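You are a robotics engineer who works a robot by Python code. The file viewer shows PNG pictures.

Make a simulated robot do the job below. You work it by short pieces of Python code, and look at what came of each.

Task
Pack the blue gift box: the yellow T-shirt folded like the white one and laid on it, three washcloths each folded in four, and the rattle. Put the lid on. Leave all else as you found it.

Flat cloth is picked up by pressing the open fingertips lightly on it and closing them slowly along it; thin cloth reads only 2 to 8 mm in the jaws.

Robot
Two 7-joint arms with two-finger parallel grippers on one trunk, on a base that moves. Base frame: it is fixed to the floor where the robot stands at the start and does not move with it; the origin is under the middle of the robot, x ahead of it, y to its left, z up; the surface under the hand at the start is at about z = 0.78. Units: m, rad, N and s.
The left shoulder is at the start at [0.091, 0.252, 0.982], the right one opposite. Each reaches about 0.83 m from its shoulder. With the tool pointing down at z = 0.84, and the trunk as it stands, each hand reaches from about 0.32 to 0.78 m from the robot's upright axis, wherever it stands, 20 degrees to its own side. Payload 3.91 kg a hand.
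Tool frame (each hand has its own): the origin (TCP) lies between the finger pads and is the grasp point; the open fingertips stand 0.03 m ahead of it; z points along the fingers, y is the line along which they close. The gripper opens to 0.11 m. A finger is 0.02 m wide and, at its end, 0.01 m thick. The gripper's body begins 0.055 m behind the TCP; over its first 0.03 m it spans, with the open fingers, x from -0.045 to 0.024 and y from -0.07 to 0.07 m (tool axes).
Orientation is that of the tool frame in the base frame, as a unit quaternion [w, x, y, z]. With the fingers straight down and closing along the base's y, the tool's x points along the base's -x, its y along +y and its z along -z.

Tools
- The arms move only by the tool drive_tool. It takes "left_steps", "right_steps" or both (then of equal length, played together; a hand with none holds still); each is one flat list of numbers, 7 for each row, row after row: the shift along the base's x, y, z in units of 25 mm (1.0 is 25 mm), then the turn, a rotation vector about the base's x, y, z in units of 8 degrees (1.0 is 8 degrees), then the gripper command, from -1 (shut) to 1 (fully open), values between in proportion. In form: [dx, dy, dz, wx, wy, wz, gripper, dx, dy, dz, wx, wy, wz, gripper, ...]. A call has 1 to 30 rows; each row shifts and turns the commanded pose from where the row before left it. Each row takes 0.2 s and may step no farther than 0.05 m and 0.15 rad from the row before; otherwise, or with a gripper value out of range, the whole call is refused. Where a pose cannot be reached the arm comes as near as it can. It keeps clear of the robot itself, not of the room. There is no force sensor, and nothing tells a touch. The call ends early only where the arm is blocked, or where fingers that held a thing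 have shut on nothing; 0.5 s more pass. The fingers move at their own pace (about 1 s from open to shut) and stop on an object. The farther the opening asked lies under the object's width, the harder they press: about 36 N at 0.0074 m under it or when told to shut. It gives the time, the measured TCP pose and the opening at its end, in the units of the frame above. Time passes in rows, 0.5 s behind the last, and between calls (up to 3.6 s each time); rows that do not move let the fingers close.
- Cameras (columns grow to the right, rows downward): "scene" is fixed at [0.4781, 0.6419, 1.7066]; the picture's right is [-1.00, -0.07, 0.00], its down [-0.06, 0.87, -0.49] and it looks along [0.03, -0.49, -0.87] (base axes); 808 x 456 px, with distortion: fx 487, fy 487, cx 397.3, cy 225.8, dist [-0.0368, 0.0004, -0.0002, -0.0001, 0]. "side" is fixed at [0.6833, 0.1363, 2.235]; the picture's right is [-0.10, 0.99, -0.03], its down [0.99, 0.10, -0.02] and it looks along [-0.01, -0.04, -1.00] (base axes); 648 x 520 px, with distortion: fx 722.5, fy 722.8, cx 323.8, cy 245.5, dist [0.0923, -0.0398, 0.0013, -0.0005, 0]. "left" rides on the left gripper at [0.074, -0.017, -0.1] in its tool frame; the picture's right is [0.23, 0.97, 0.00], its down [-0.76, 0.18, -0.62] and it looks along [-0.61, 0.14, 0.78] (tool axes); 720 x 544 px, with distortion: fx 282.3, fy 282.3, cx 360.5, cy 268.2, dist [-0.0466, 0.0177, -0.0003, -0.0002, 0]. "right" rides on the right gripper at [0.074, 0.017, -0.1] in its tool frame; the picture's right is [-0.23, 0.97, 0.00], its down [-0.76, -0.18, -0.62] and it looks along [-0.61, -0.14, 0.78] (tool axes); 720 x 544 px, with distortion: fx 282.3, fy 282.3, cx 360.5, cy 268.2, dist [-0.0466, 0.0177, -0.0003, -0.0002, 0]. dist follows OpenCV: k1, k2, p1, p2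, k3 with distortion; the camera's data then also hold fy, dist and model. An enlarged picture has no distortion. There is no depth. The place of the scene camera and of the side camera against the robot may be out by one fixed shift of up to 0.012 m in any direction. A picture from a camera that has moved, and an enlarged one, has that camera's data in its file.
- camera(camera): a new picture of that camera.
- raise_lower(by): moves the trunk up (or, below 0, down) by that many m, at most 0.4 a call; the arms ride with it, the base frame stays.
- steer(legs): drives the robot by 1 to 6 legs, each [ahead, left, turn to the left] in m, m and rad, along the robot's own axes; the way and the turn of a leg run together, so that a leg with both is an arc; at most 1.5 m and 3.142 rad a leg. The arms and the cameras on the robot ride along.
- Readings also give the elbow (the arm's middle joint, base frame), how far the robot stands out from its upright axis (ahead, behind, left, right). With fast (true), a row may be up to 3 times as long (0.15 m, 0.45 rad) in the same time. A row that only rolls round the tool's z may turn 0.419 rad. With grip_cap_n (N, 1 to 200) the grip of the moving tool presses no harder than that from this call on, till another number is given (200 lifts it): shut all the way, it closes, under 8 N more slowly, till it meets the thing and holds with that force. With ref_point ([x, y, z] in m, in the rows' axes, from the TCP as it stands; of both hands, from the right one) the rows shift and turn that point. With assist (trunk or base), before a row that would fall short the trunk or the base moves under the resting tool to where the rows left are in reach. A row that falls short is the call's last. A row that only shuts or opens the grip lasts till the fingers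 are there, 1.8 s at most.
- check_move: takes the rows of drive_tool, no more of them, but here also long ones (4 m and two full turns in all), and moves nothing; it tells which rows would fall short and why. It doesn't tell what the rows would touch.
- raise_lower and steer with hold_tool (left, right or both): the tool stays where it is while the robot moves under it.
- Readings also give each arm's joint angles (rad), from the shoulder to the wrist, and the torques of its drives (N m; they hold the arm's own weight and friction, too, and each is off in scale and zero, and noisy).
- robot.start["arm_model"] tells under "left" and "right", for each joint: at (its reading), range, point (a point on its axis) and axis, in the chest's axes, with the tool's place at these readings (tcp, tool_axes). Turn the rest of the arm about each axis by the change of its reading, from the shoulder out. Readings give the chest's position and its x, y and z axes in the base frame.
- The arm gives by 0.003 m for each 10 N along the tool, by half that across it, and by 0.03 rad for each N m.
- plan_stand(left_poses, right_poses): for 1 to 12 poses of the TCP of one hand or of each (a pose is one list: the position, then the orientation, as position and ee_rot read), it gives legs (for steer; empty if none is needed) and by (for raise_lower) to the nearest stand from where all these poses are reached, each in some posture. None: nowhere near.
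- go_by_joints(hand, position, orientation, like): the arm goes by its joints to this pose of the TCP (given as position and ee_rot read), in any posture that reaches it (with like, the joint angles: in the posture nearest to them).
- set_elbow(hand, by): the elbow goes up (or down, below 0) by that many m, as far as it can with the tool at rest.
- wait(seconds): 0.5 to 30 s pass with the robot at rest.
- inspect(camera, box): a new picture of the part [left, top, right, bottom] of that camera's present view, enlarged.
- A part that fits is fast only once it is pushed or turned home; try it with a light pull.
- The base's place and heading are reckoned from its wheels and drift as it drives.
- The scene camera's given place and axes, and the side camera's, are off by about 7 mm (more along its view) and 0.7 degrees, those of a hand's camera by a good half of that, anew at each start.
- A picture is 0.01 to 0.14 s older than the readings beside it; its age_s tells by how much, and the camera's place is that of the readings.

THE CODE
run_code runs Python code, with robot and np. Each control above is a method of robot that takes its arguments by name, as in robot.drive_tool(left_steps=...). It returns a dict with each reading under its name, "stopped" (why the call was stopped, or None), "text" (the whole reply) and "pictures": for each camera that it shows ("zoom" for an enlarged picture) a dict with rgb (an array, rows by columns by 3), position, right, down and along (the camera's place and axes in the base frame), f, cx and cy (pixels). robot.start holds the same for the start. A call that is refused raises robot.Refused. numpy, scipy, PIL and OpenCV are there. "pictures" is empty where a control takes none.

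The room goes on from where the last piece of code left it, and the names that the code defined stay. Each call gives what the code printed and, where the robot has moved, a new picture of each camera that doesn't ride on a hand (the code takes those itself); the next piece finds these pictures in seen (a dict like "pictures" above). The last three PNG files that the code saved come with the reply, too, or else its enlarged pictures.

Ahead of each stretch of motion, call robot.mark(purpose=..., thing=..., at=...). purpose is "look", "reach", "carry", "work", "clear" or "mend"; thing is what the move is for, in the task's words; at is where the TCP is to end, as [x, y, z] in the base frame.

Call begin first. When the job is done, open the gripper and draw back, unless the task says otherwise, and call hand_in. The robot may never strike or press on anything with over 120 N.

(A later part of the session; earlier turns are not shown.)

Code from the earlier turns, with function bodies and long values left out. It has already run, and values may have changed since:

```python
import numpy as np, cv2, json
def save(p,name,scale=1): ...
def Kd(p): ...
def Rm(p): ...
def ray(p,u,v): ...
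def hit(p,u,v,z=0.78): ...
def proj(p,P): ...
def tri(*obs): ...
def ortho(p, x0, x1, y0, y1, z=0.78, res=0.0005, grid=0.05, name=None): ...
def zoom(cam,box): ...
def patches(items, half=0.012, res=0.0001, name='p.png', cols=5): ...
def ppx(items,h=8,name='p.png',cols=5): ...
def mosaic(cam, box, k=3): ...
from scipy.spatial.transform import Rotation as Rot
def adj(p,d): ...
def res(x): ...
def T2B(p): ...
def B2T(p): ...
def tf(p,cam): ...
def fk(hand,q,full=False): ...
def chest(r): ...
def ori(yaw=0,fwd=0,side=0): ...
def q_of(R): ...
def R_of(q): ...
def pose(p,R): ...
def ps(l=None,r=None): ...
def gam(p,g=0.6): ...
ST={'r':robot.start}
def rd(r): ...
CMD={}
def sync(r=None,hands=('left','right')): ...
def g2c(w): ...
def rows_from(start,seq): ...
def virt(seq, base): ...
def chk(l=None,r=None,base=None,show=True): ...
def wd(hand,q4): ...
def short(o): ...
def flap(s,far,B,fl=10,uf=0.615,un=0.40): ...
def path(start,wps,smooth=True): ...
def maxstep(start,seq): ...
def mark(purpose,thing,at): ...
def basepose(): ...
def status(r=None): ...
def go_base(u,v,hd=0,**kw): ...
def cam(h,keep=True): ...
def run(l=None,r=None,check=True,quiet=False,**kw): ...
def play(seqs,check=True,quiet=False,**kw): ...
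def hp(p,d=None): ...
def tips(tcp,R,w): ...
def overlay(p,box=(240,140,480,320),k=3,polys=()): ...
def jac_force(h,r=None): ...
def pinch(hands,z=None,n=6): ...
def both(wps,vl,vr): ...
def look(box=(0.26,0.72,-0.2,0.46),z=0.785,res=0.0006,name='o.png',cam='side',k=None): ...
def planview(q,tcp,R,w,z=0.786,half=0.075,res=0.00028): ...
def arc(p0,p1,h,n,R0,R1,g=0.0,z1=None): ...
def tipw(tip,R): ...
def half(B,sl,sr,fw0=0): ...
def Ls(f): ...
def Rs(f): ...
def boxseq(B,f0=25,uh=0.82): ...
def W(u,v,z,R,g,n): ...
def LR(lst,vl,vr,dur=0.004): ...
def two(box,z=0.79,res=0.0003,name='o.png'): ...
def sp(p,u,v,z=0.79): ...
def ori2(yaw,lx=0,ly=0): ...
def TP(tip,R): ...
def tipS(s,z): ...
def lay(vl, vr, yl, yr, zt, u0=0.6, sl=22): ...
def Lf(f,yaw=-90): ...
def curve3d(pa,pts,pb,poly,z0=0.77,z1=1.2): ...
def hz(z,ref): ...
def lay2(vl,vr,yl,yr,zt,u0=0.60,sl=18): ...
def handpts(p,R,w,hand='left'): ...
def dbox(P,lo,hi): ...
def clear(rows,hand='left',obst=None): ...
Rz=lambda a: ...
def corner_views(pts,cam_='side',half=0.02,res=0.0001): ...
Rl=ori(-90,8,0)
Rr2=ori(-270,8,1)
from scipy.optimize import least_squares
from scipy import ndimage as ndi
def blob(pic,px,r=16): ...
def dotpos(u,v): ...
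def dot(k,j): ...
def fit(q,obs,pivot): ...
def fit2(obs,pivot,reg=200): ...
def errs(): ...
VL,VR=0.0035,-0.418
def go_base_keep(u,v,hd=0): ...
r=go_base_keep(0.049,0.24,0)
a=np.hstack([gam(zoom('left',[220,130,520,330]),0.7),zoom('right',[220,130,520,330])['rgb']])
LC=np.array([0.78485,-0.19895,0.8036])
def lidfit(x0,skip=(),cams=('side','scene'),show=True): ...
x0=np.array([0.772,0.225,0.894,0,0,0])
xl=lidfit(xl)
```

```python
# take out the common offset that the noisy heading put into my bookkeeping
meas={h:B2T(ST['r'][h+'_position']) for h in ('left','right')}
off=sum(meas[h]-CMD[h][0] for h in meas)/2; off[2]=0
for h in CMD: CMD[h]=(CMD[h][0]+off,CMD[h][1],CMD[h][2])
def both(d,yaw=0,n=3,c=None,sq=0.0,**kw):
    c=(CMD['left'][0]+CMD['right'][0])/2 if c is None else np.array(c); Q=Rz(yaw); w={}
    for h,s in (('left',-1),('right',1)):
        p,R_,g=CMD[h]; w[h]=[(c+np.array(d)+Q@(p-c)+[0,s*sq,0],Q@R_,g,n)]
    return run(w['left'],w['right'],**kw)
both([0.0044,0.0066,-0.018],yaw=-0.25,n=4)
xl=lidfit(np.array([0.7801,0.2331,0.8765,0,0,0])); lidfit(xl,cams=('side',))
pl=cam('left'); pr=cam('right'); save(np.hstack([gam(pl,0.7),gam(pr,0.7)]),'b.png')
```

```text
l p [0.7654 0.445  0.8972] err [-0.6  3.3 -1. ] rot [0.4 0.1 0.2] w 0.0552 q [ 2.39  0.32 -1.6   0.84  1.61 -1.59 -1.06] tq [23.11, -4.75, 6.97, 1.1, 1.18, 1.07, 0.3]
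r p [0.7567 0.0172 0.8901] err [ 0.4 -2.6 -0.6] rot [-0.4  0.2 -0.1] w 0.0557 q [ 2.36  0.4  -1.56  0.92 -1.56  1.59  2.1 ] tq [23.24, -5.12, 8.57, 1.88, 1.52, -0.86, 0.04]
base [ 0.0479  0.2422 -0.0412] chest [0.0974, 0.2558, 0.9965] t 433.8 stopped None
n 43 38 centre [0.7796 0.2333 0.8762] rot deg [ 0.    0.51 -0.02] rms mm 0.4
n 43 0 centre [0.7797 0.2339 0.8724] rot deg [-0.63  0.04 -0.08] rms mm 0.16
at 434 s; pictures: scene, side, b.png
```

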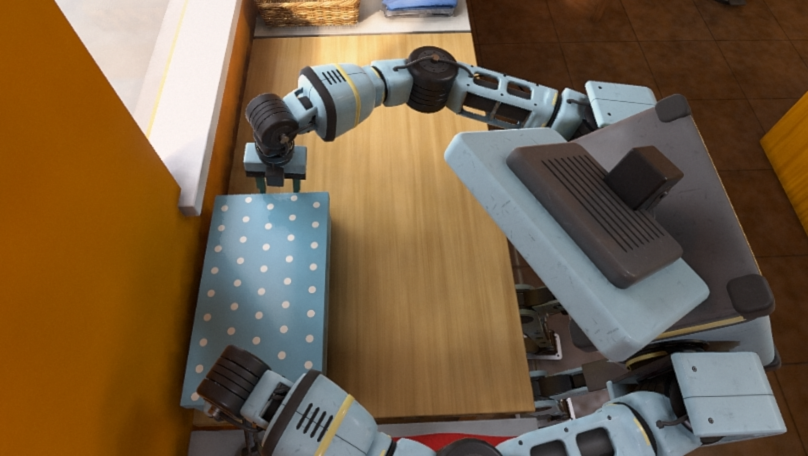

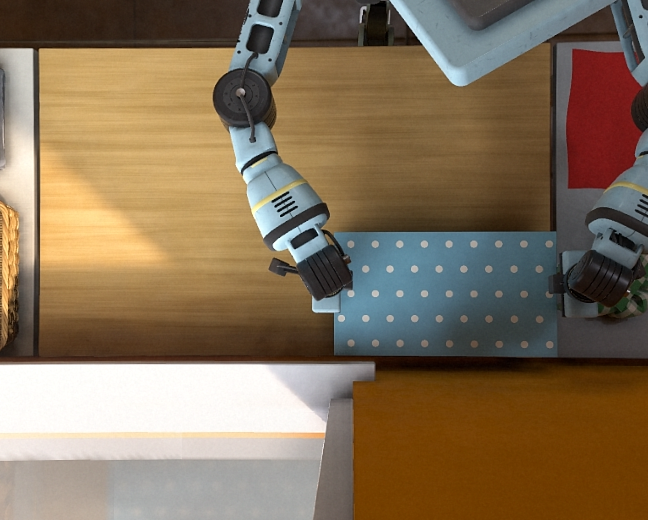

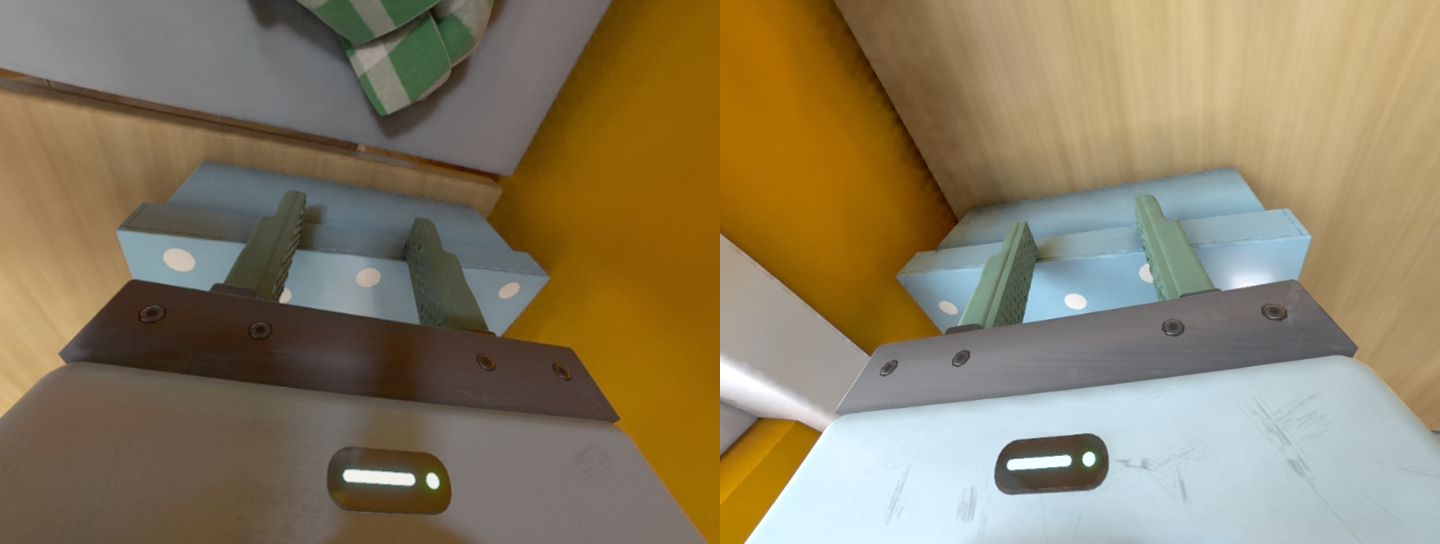

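```python
mark('work','lid',[0.762,0.231,0.868])
both([0.0004,-0.0003,-0.014],n=4)
xl=lidfit(np.array([0.7801,0.2331,0.862,0,0,0]))
a=np.hstack([gam(zoom('left',[100,130,580,330]),0.7),gam(zoom('right',[150,130,630,330]),0.7)]); save(a,'b.png')
```

```text
l p [0.7657 0.4445 0.8835] err [-0.8  3.1 -0.7] rot [0.4 0.1 0.2] w 0.0552 q [ 2.37  0.33 -1.6   0.86  1.6  -1.57 -1.05] tq [22.46, -4.0, 7.09, 1.65, 1.14, 1.08, 0.29]
r p [0.758  0.0166 0.8759] err [ 1.3 -2.9 -0.8] rot [-0.4  0.2 -0. ] w 0.0557 q [ 2.34  0.4  -1.57  0.93 -1.57  1.57  2.11] tq [23.19, -4.24, 8.62, 2.25, 1.43, -0.89, 0.08]
base [ 0.0479  0.2422 -0.0412] chest [0.0974, 0.2558, 0.9965] t 435.0 stopped None
n 43 38 centre [0.7804 0.2329 0.8622] rot deg [0.15 0.52 0.11] rms mm 0.39
at 435 s; pictures: scene, side, b.png
```

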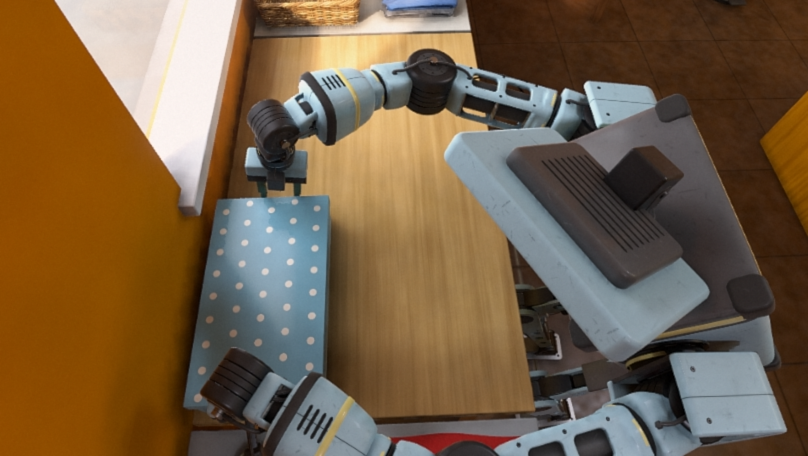

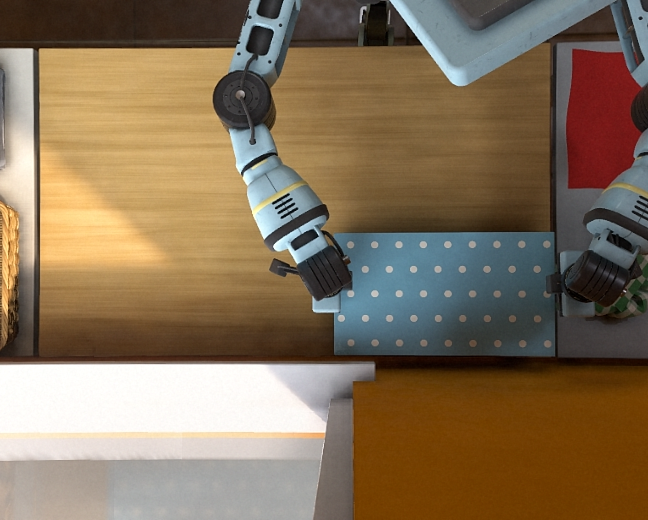

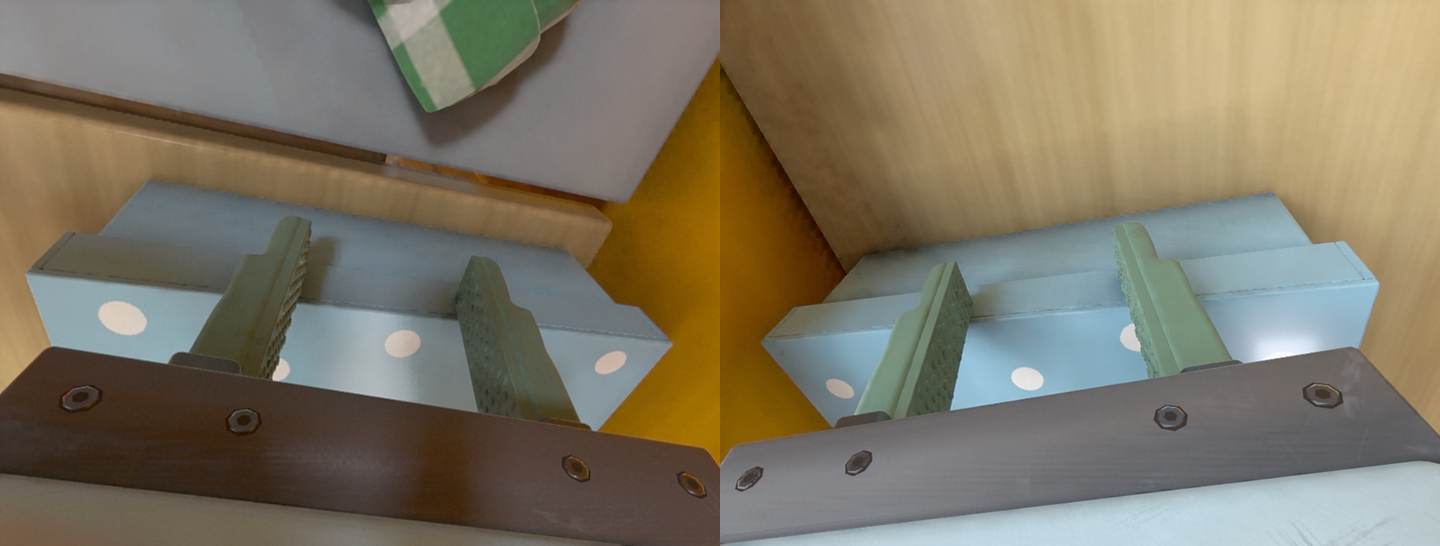

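```python
both([0,0,-0.017],n=4)
xl=lidfit(np.array([0.7801,0.2331,0.849,0,0,0]))
a=np.hstack([gam(zoom('left',[100,130,580,330]),0.7),gam(zoom('right',[150,130,630,330]),0.7)]); save(a,'b.png')
```

```text
l p [0.7656 0.4456 0.8701] err [-0.9  4.2  2.9] rot [0.2 0.1 0.2] w 0.0549 q [ 2.34  0.34 -1.6   0.87  1.58 -1.55 -1.04] tq [19.15, -4.79, 6.31, 2.02, 1.39, 1.05, 0.28]
r p [0.7565 0.0163 0.8612] err [-0.2 -3.2  1.5] rot [-0.4  0.  -0. ] w 0.0557 q [ 2.32  0.42 -1.57  0.96 -1.58  1.54  2.12] tq [21.75, -4.75, 8.04, 2.65, 1.57, -0.91, 0.06]
base [ 0.0479  0.2422 -0.0412] chest [0.097, 0.2556, 0.9967] t 436.3 stopped None
n 43 38 centre [0.78   0.2332 0.851 ] rot deg [0.04 0.03 0.06] rms mm 0.23
at 436 s; pictures: scene, side, b.png
```

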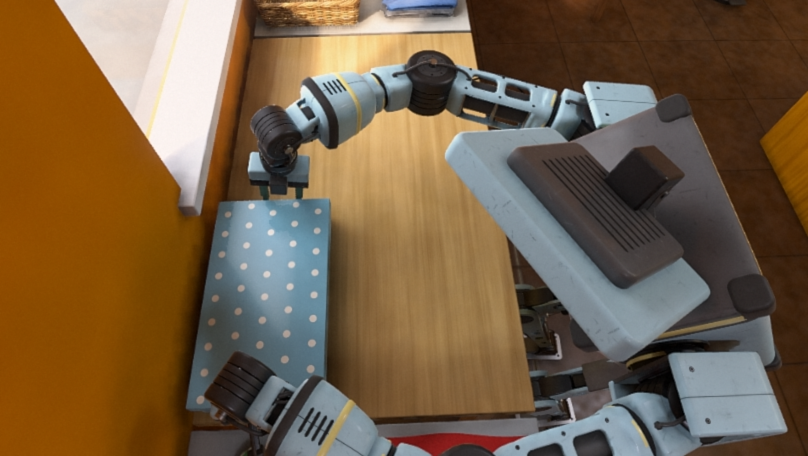

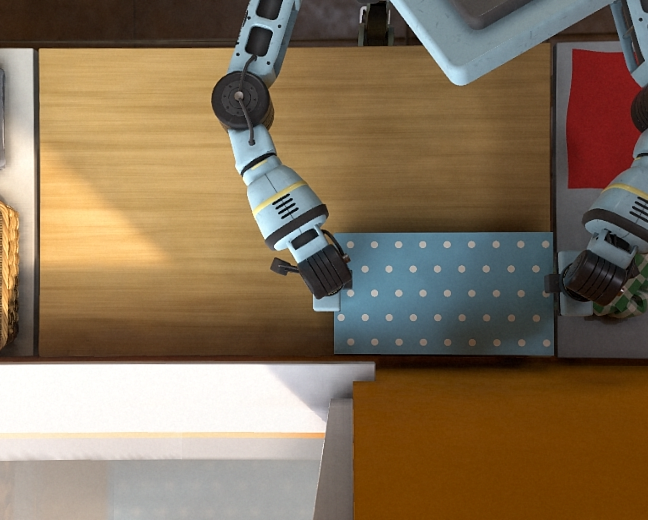

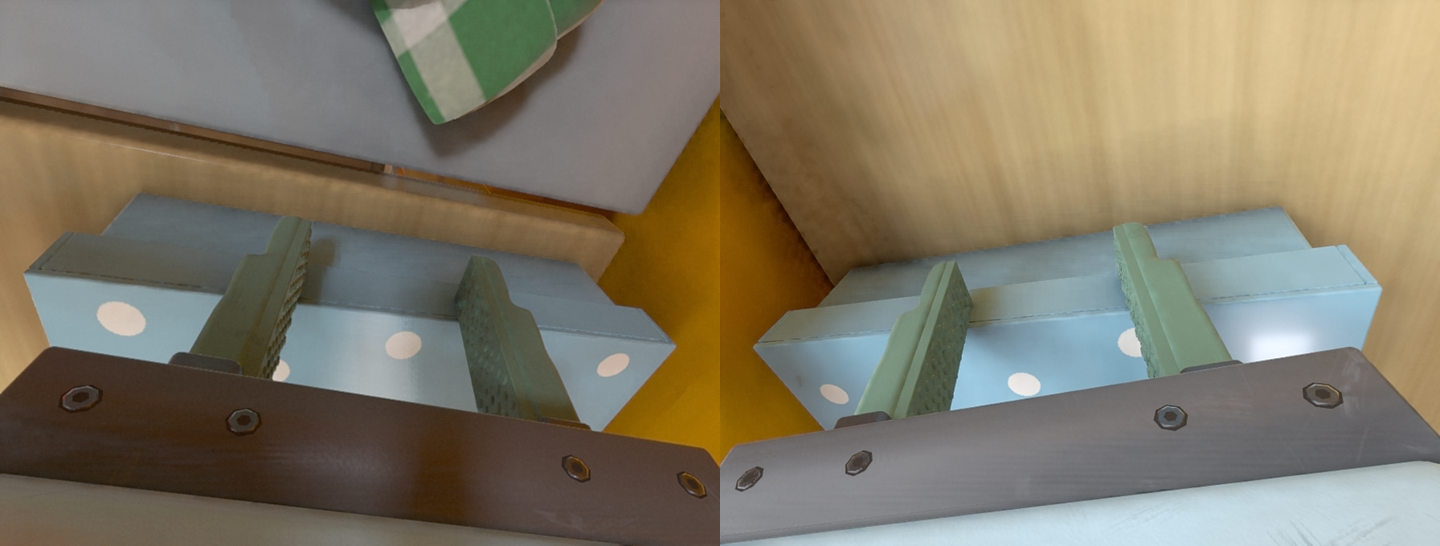

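```python
tl=CMD['left'][0]+CMD['left'][1][:,2]*0.03; tr=CMD['right'][0]+CMD['right'][1][:,2]*0.03
print(tl,tr)
Pl=ori(-90,13,0); Pr=ori(-270,13,0)
L=[W(tl[0],tl[1]+0.011,tl[2]+0.004,CMD['left'][1],0.055,2),W(tl[0]+0.003,tl[1]+0.010,0.876,ori(-90,10,0),0.035,3),W(0.779,0.419,0.874,Pl,0.012,3),W(0.781,0.416,0.853,Pl,0.012,3),W(0.781,0.416,0.845,Pl,0.012,2)]
R=[W(tr[0],tr[1]-0.011,tr[2]+0.004,CMD['right'][1],0.055,2),W(tr[0]+0.003,tr[1]-0.010,0.868,ori(-270,10,0),0.035,3),W(0.771,0.043,0.866,Pr,0.012,3),W(0.773,0.046,0.845,Pr,0.012,3),W(0.773,0.046,0.837,Pr,0.012,2)]
print(short(chk(L,R,show=False)))
mark('work','lid',[0.775,0.231,0.885])
run(L,R)
xl=lidfit(np.array([0.7801,0.2331,0.851,0,0,0]))
a=np.hstack([gam(zoom('left',[100,100,580,330]),0.7),gam(zoom('right',[150,100,630,330]),0.7)]); save(a,'b.png')
```

```text
[0.7706 0.4414 0.8375] [0.7609 0.02   0.83  ]
OK
l p [0.7716 0.4171 0.8891] err [-2.6  1.1 14.9] rot [ 0.2 -0.6  0.2] w 0.0112 q [ 2.37  0.31 -1.6   0.91  1.54 -1.49 -0.96] tq [6.64, -2.4, 0.58, 1.42, 1.1, -0.17, 0.22]
r p [0.7649 0.046  0.8818] err [-1.4 -0.  15.6] rot [-0.1 -0.9 -0.1] w 0.0109 q [ 2.34  0.38 -1.57  0.99 -1.64  1.49  2.18] tq [6.61, -2.33, 2.07, 2.36, 1.3, 0.28, 0.16]
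base [ 0.0479  0.2422 -0.0412] chest [0.0939, 0.255, 0.9978] t 439.1 stopped None
n 40 34 centre [0.7797 0.2333 0.8502] rot deg [-0.   -0.02  0.04] rms mm 0.24
at 439 s; pictures: scene, side, b.png
```

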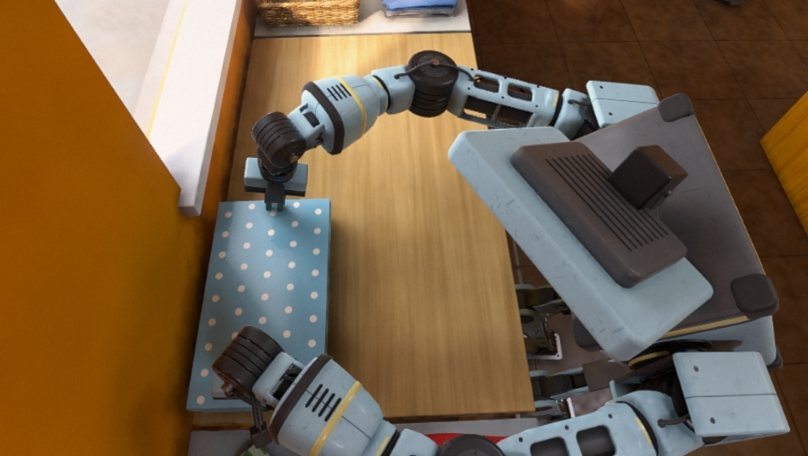

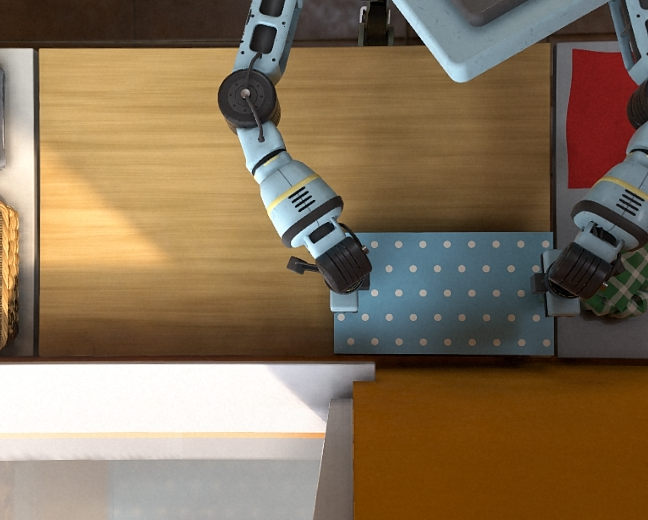

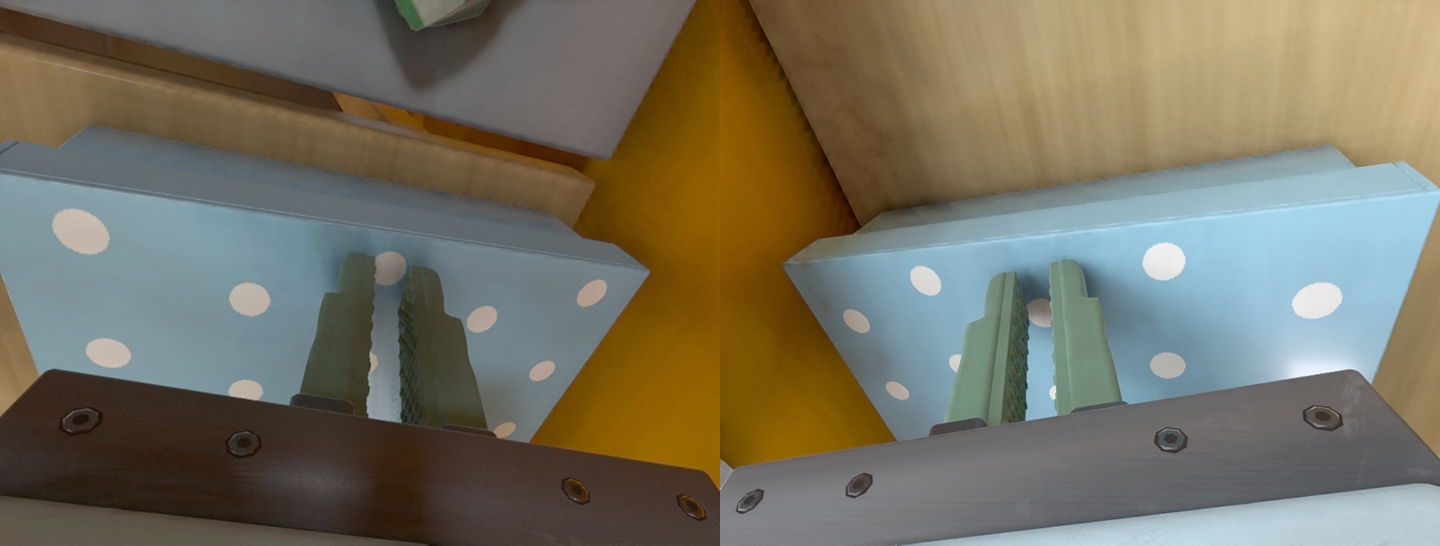

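```python
mark('clear','lid',[0.55,0.23,0.99])
L=[W(0.779,0.416,0.875,Pl,0.014,2),W(0.745,0.42,0.925,ori(-90,13,0),0.05,3),W(0.56,0.44,0.96,ori(-90,10,0),0.11,6)]
R=[W(0.771,0.046,0.867,Pr,0.014,2),W(0.74,0.042,0.92,ori(-270,13,0),0.05,3),W(0.56,0.02,0.96,ori(-270,10,0),0.11,6)]
run(L,R)
xl=lidfit(np.array([0.7801,0.2331,0.851,0,0,0]))
st=robot.start['pictures']
now={c:robot.camera(camera=c)['pictures'][c]['rgb'] for c in ('side','scene')}
save(np.hstack([st['side']['rgb'],now['side']]),'a.png')
save(np.hstack([st['scene']['rgb'],now['scene']]),'b.png')
pl=cam('left'); pr=cam('right'); save(np.hstack([gam(pl,0.8),gam(pr,0.8)]),'c.png')
```

```text
l p [0.5544 0.4407 0.989 ] err [-0.4  0.7 -0.5] rot [ 0.1 -0.2  0.4] w 0.11 q [ 2.6   0.76 -1.48  1.87  1.79 -1.76 -0.42] tq [15.22, -2.47, 6.99, -2.34, -0.01, 0.08, 0.06]
r p [0.5558 0.0201 0.9895] err [ 1.1  0.1 -0. ] rot [-0.2 -0.3  0.3] w 0.1095 q [ 2.57  0.81 -1.44  1.87 -1.37  1.79  2.65] tq [15.4, -2.79, 8.05, -2.03, 0.08, 0.05, 0.01]
base [ 0.048   0.2422 -0.0412] chest [0.0982, 0.2557, 0.9966] t 441.9 stopped None
n 45 44 centre [0.7795 0.2333 0.8512] rot deg [0.08 0.08 0.01] rms mm 0.23
at 442 s; pictures: scene, side, a.png, b.png, c.png
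```

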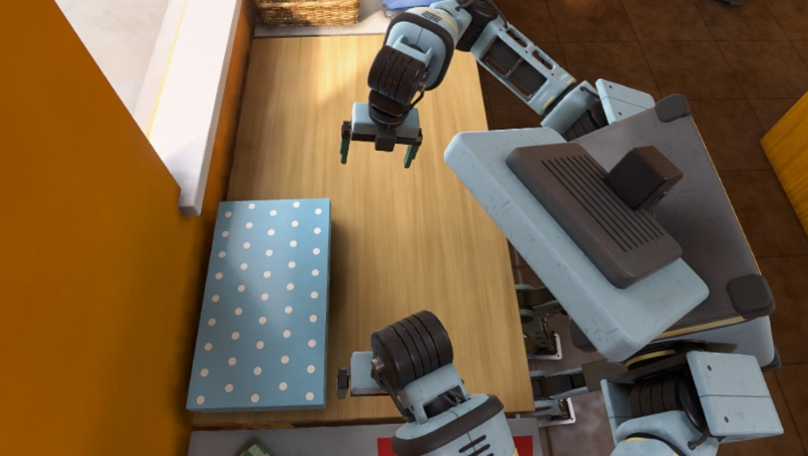

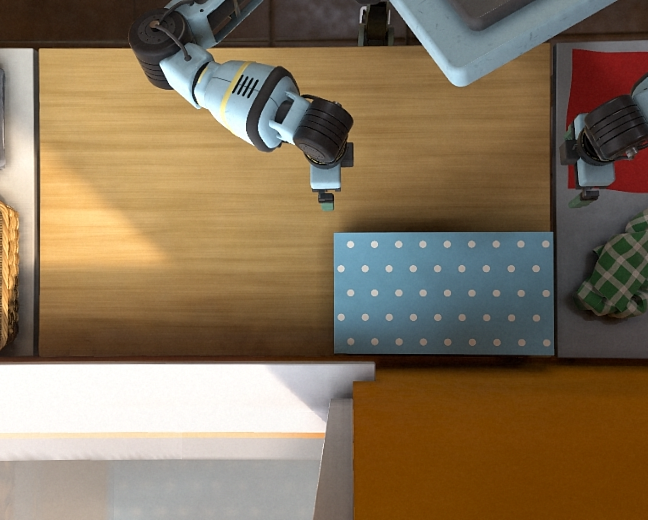

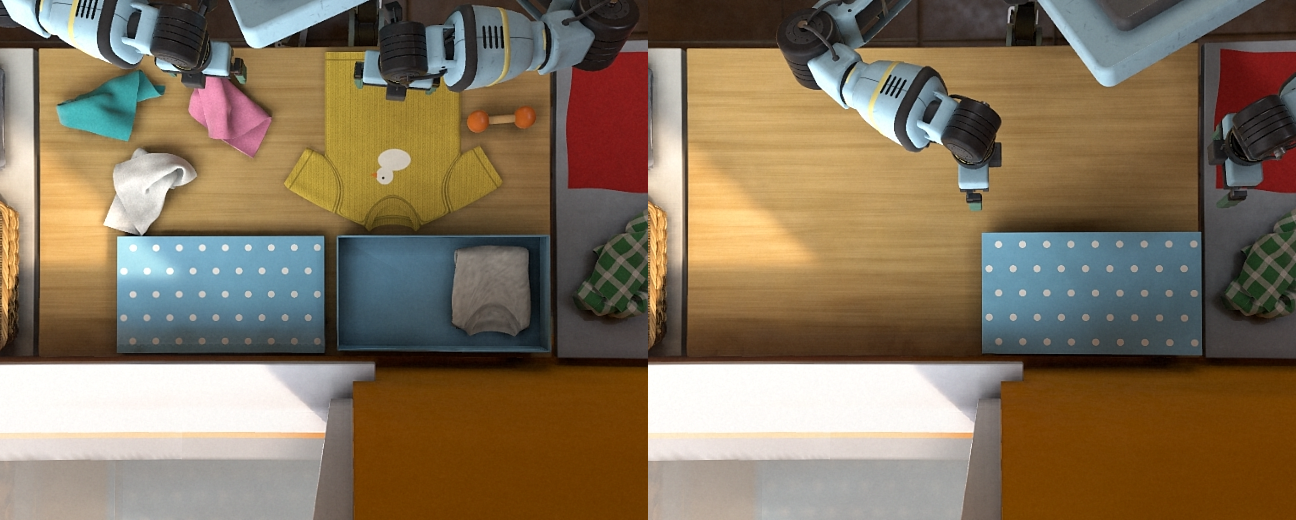

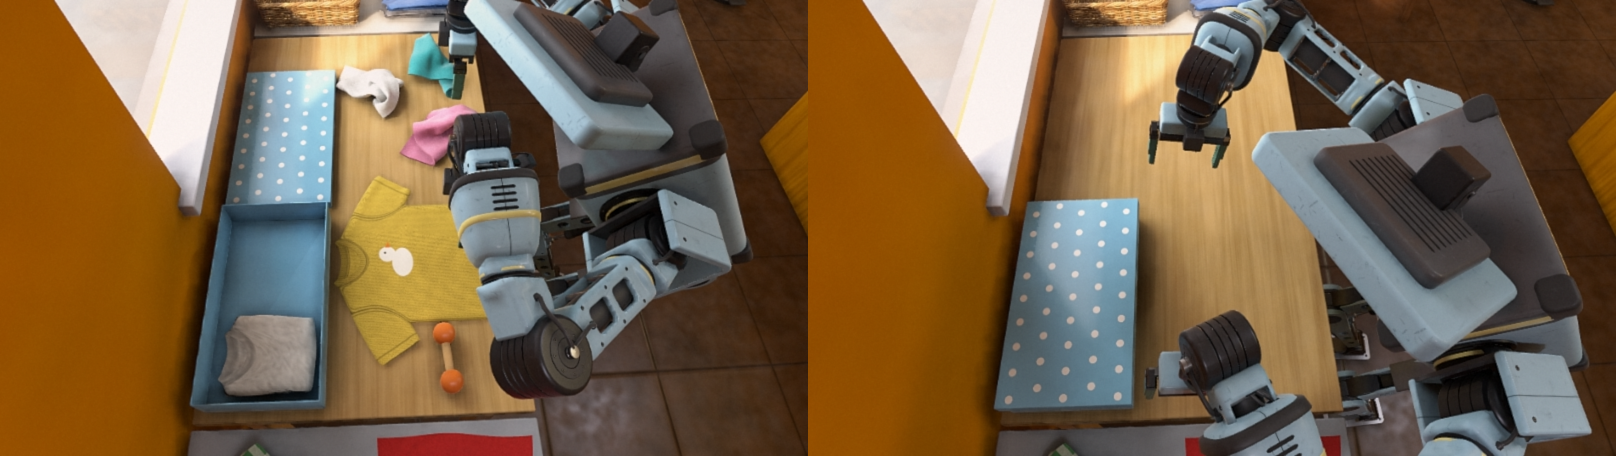

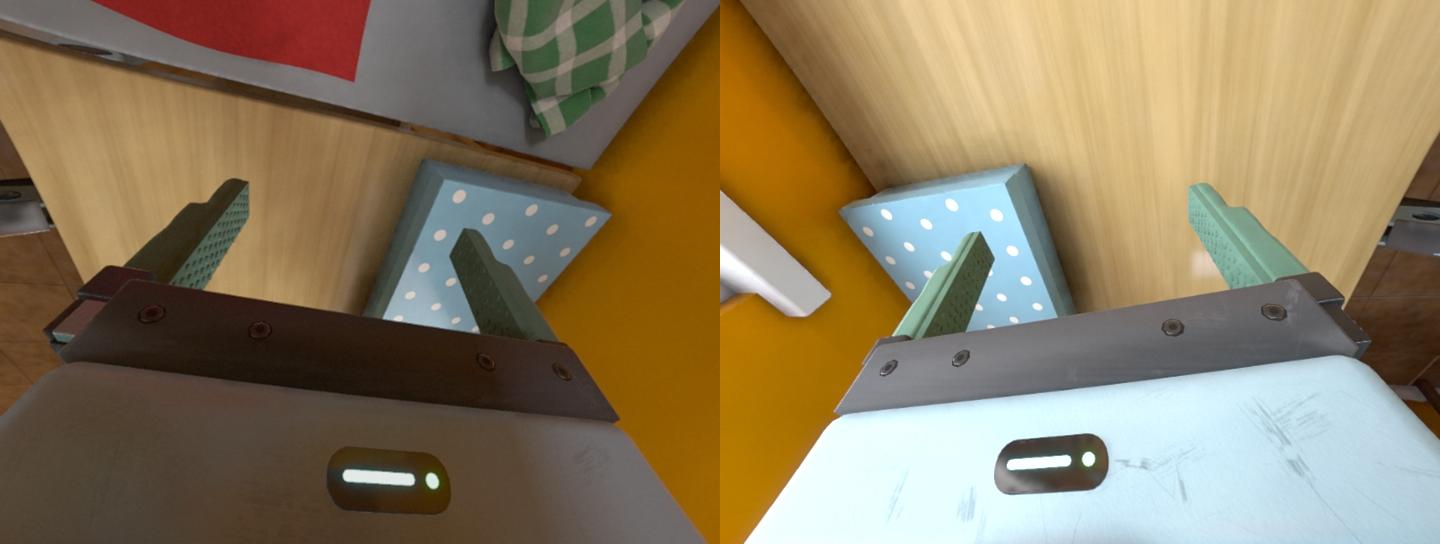

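Request:
hand_in()

```text
Handed in.
```

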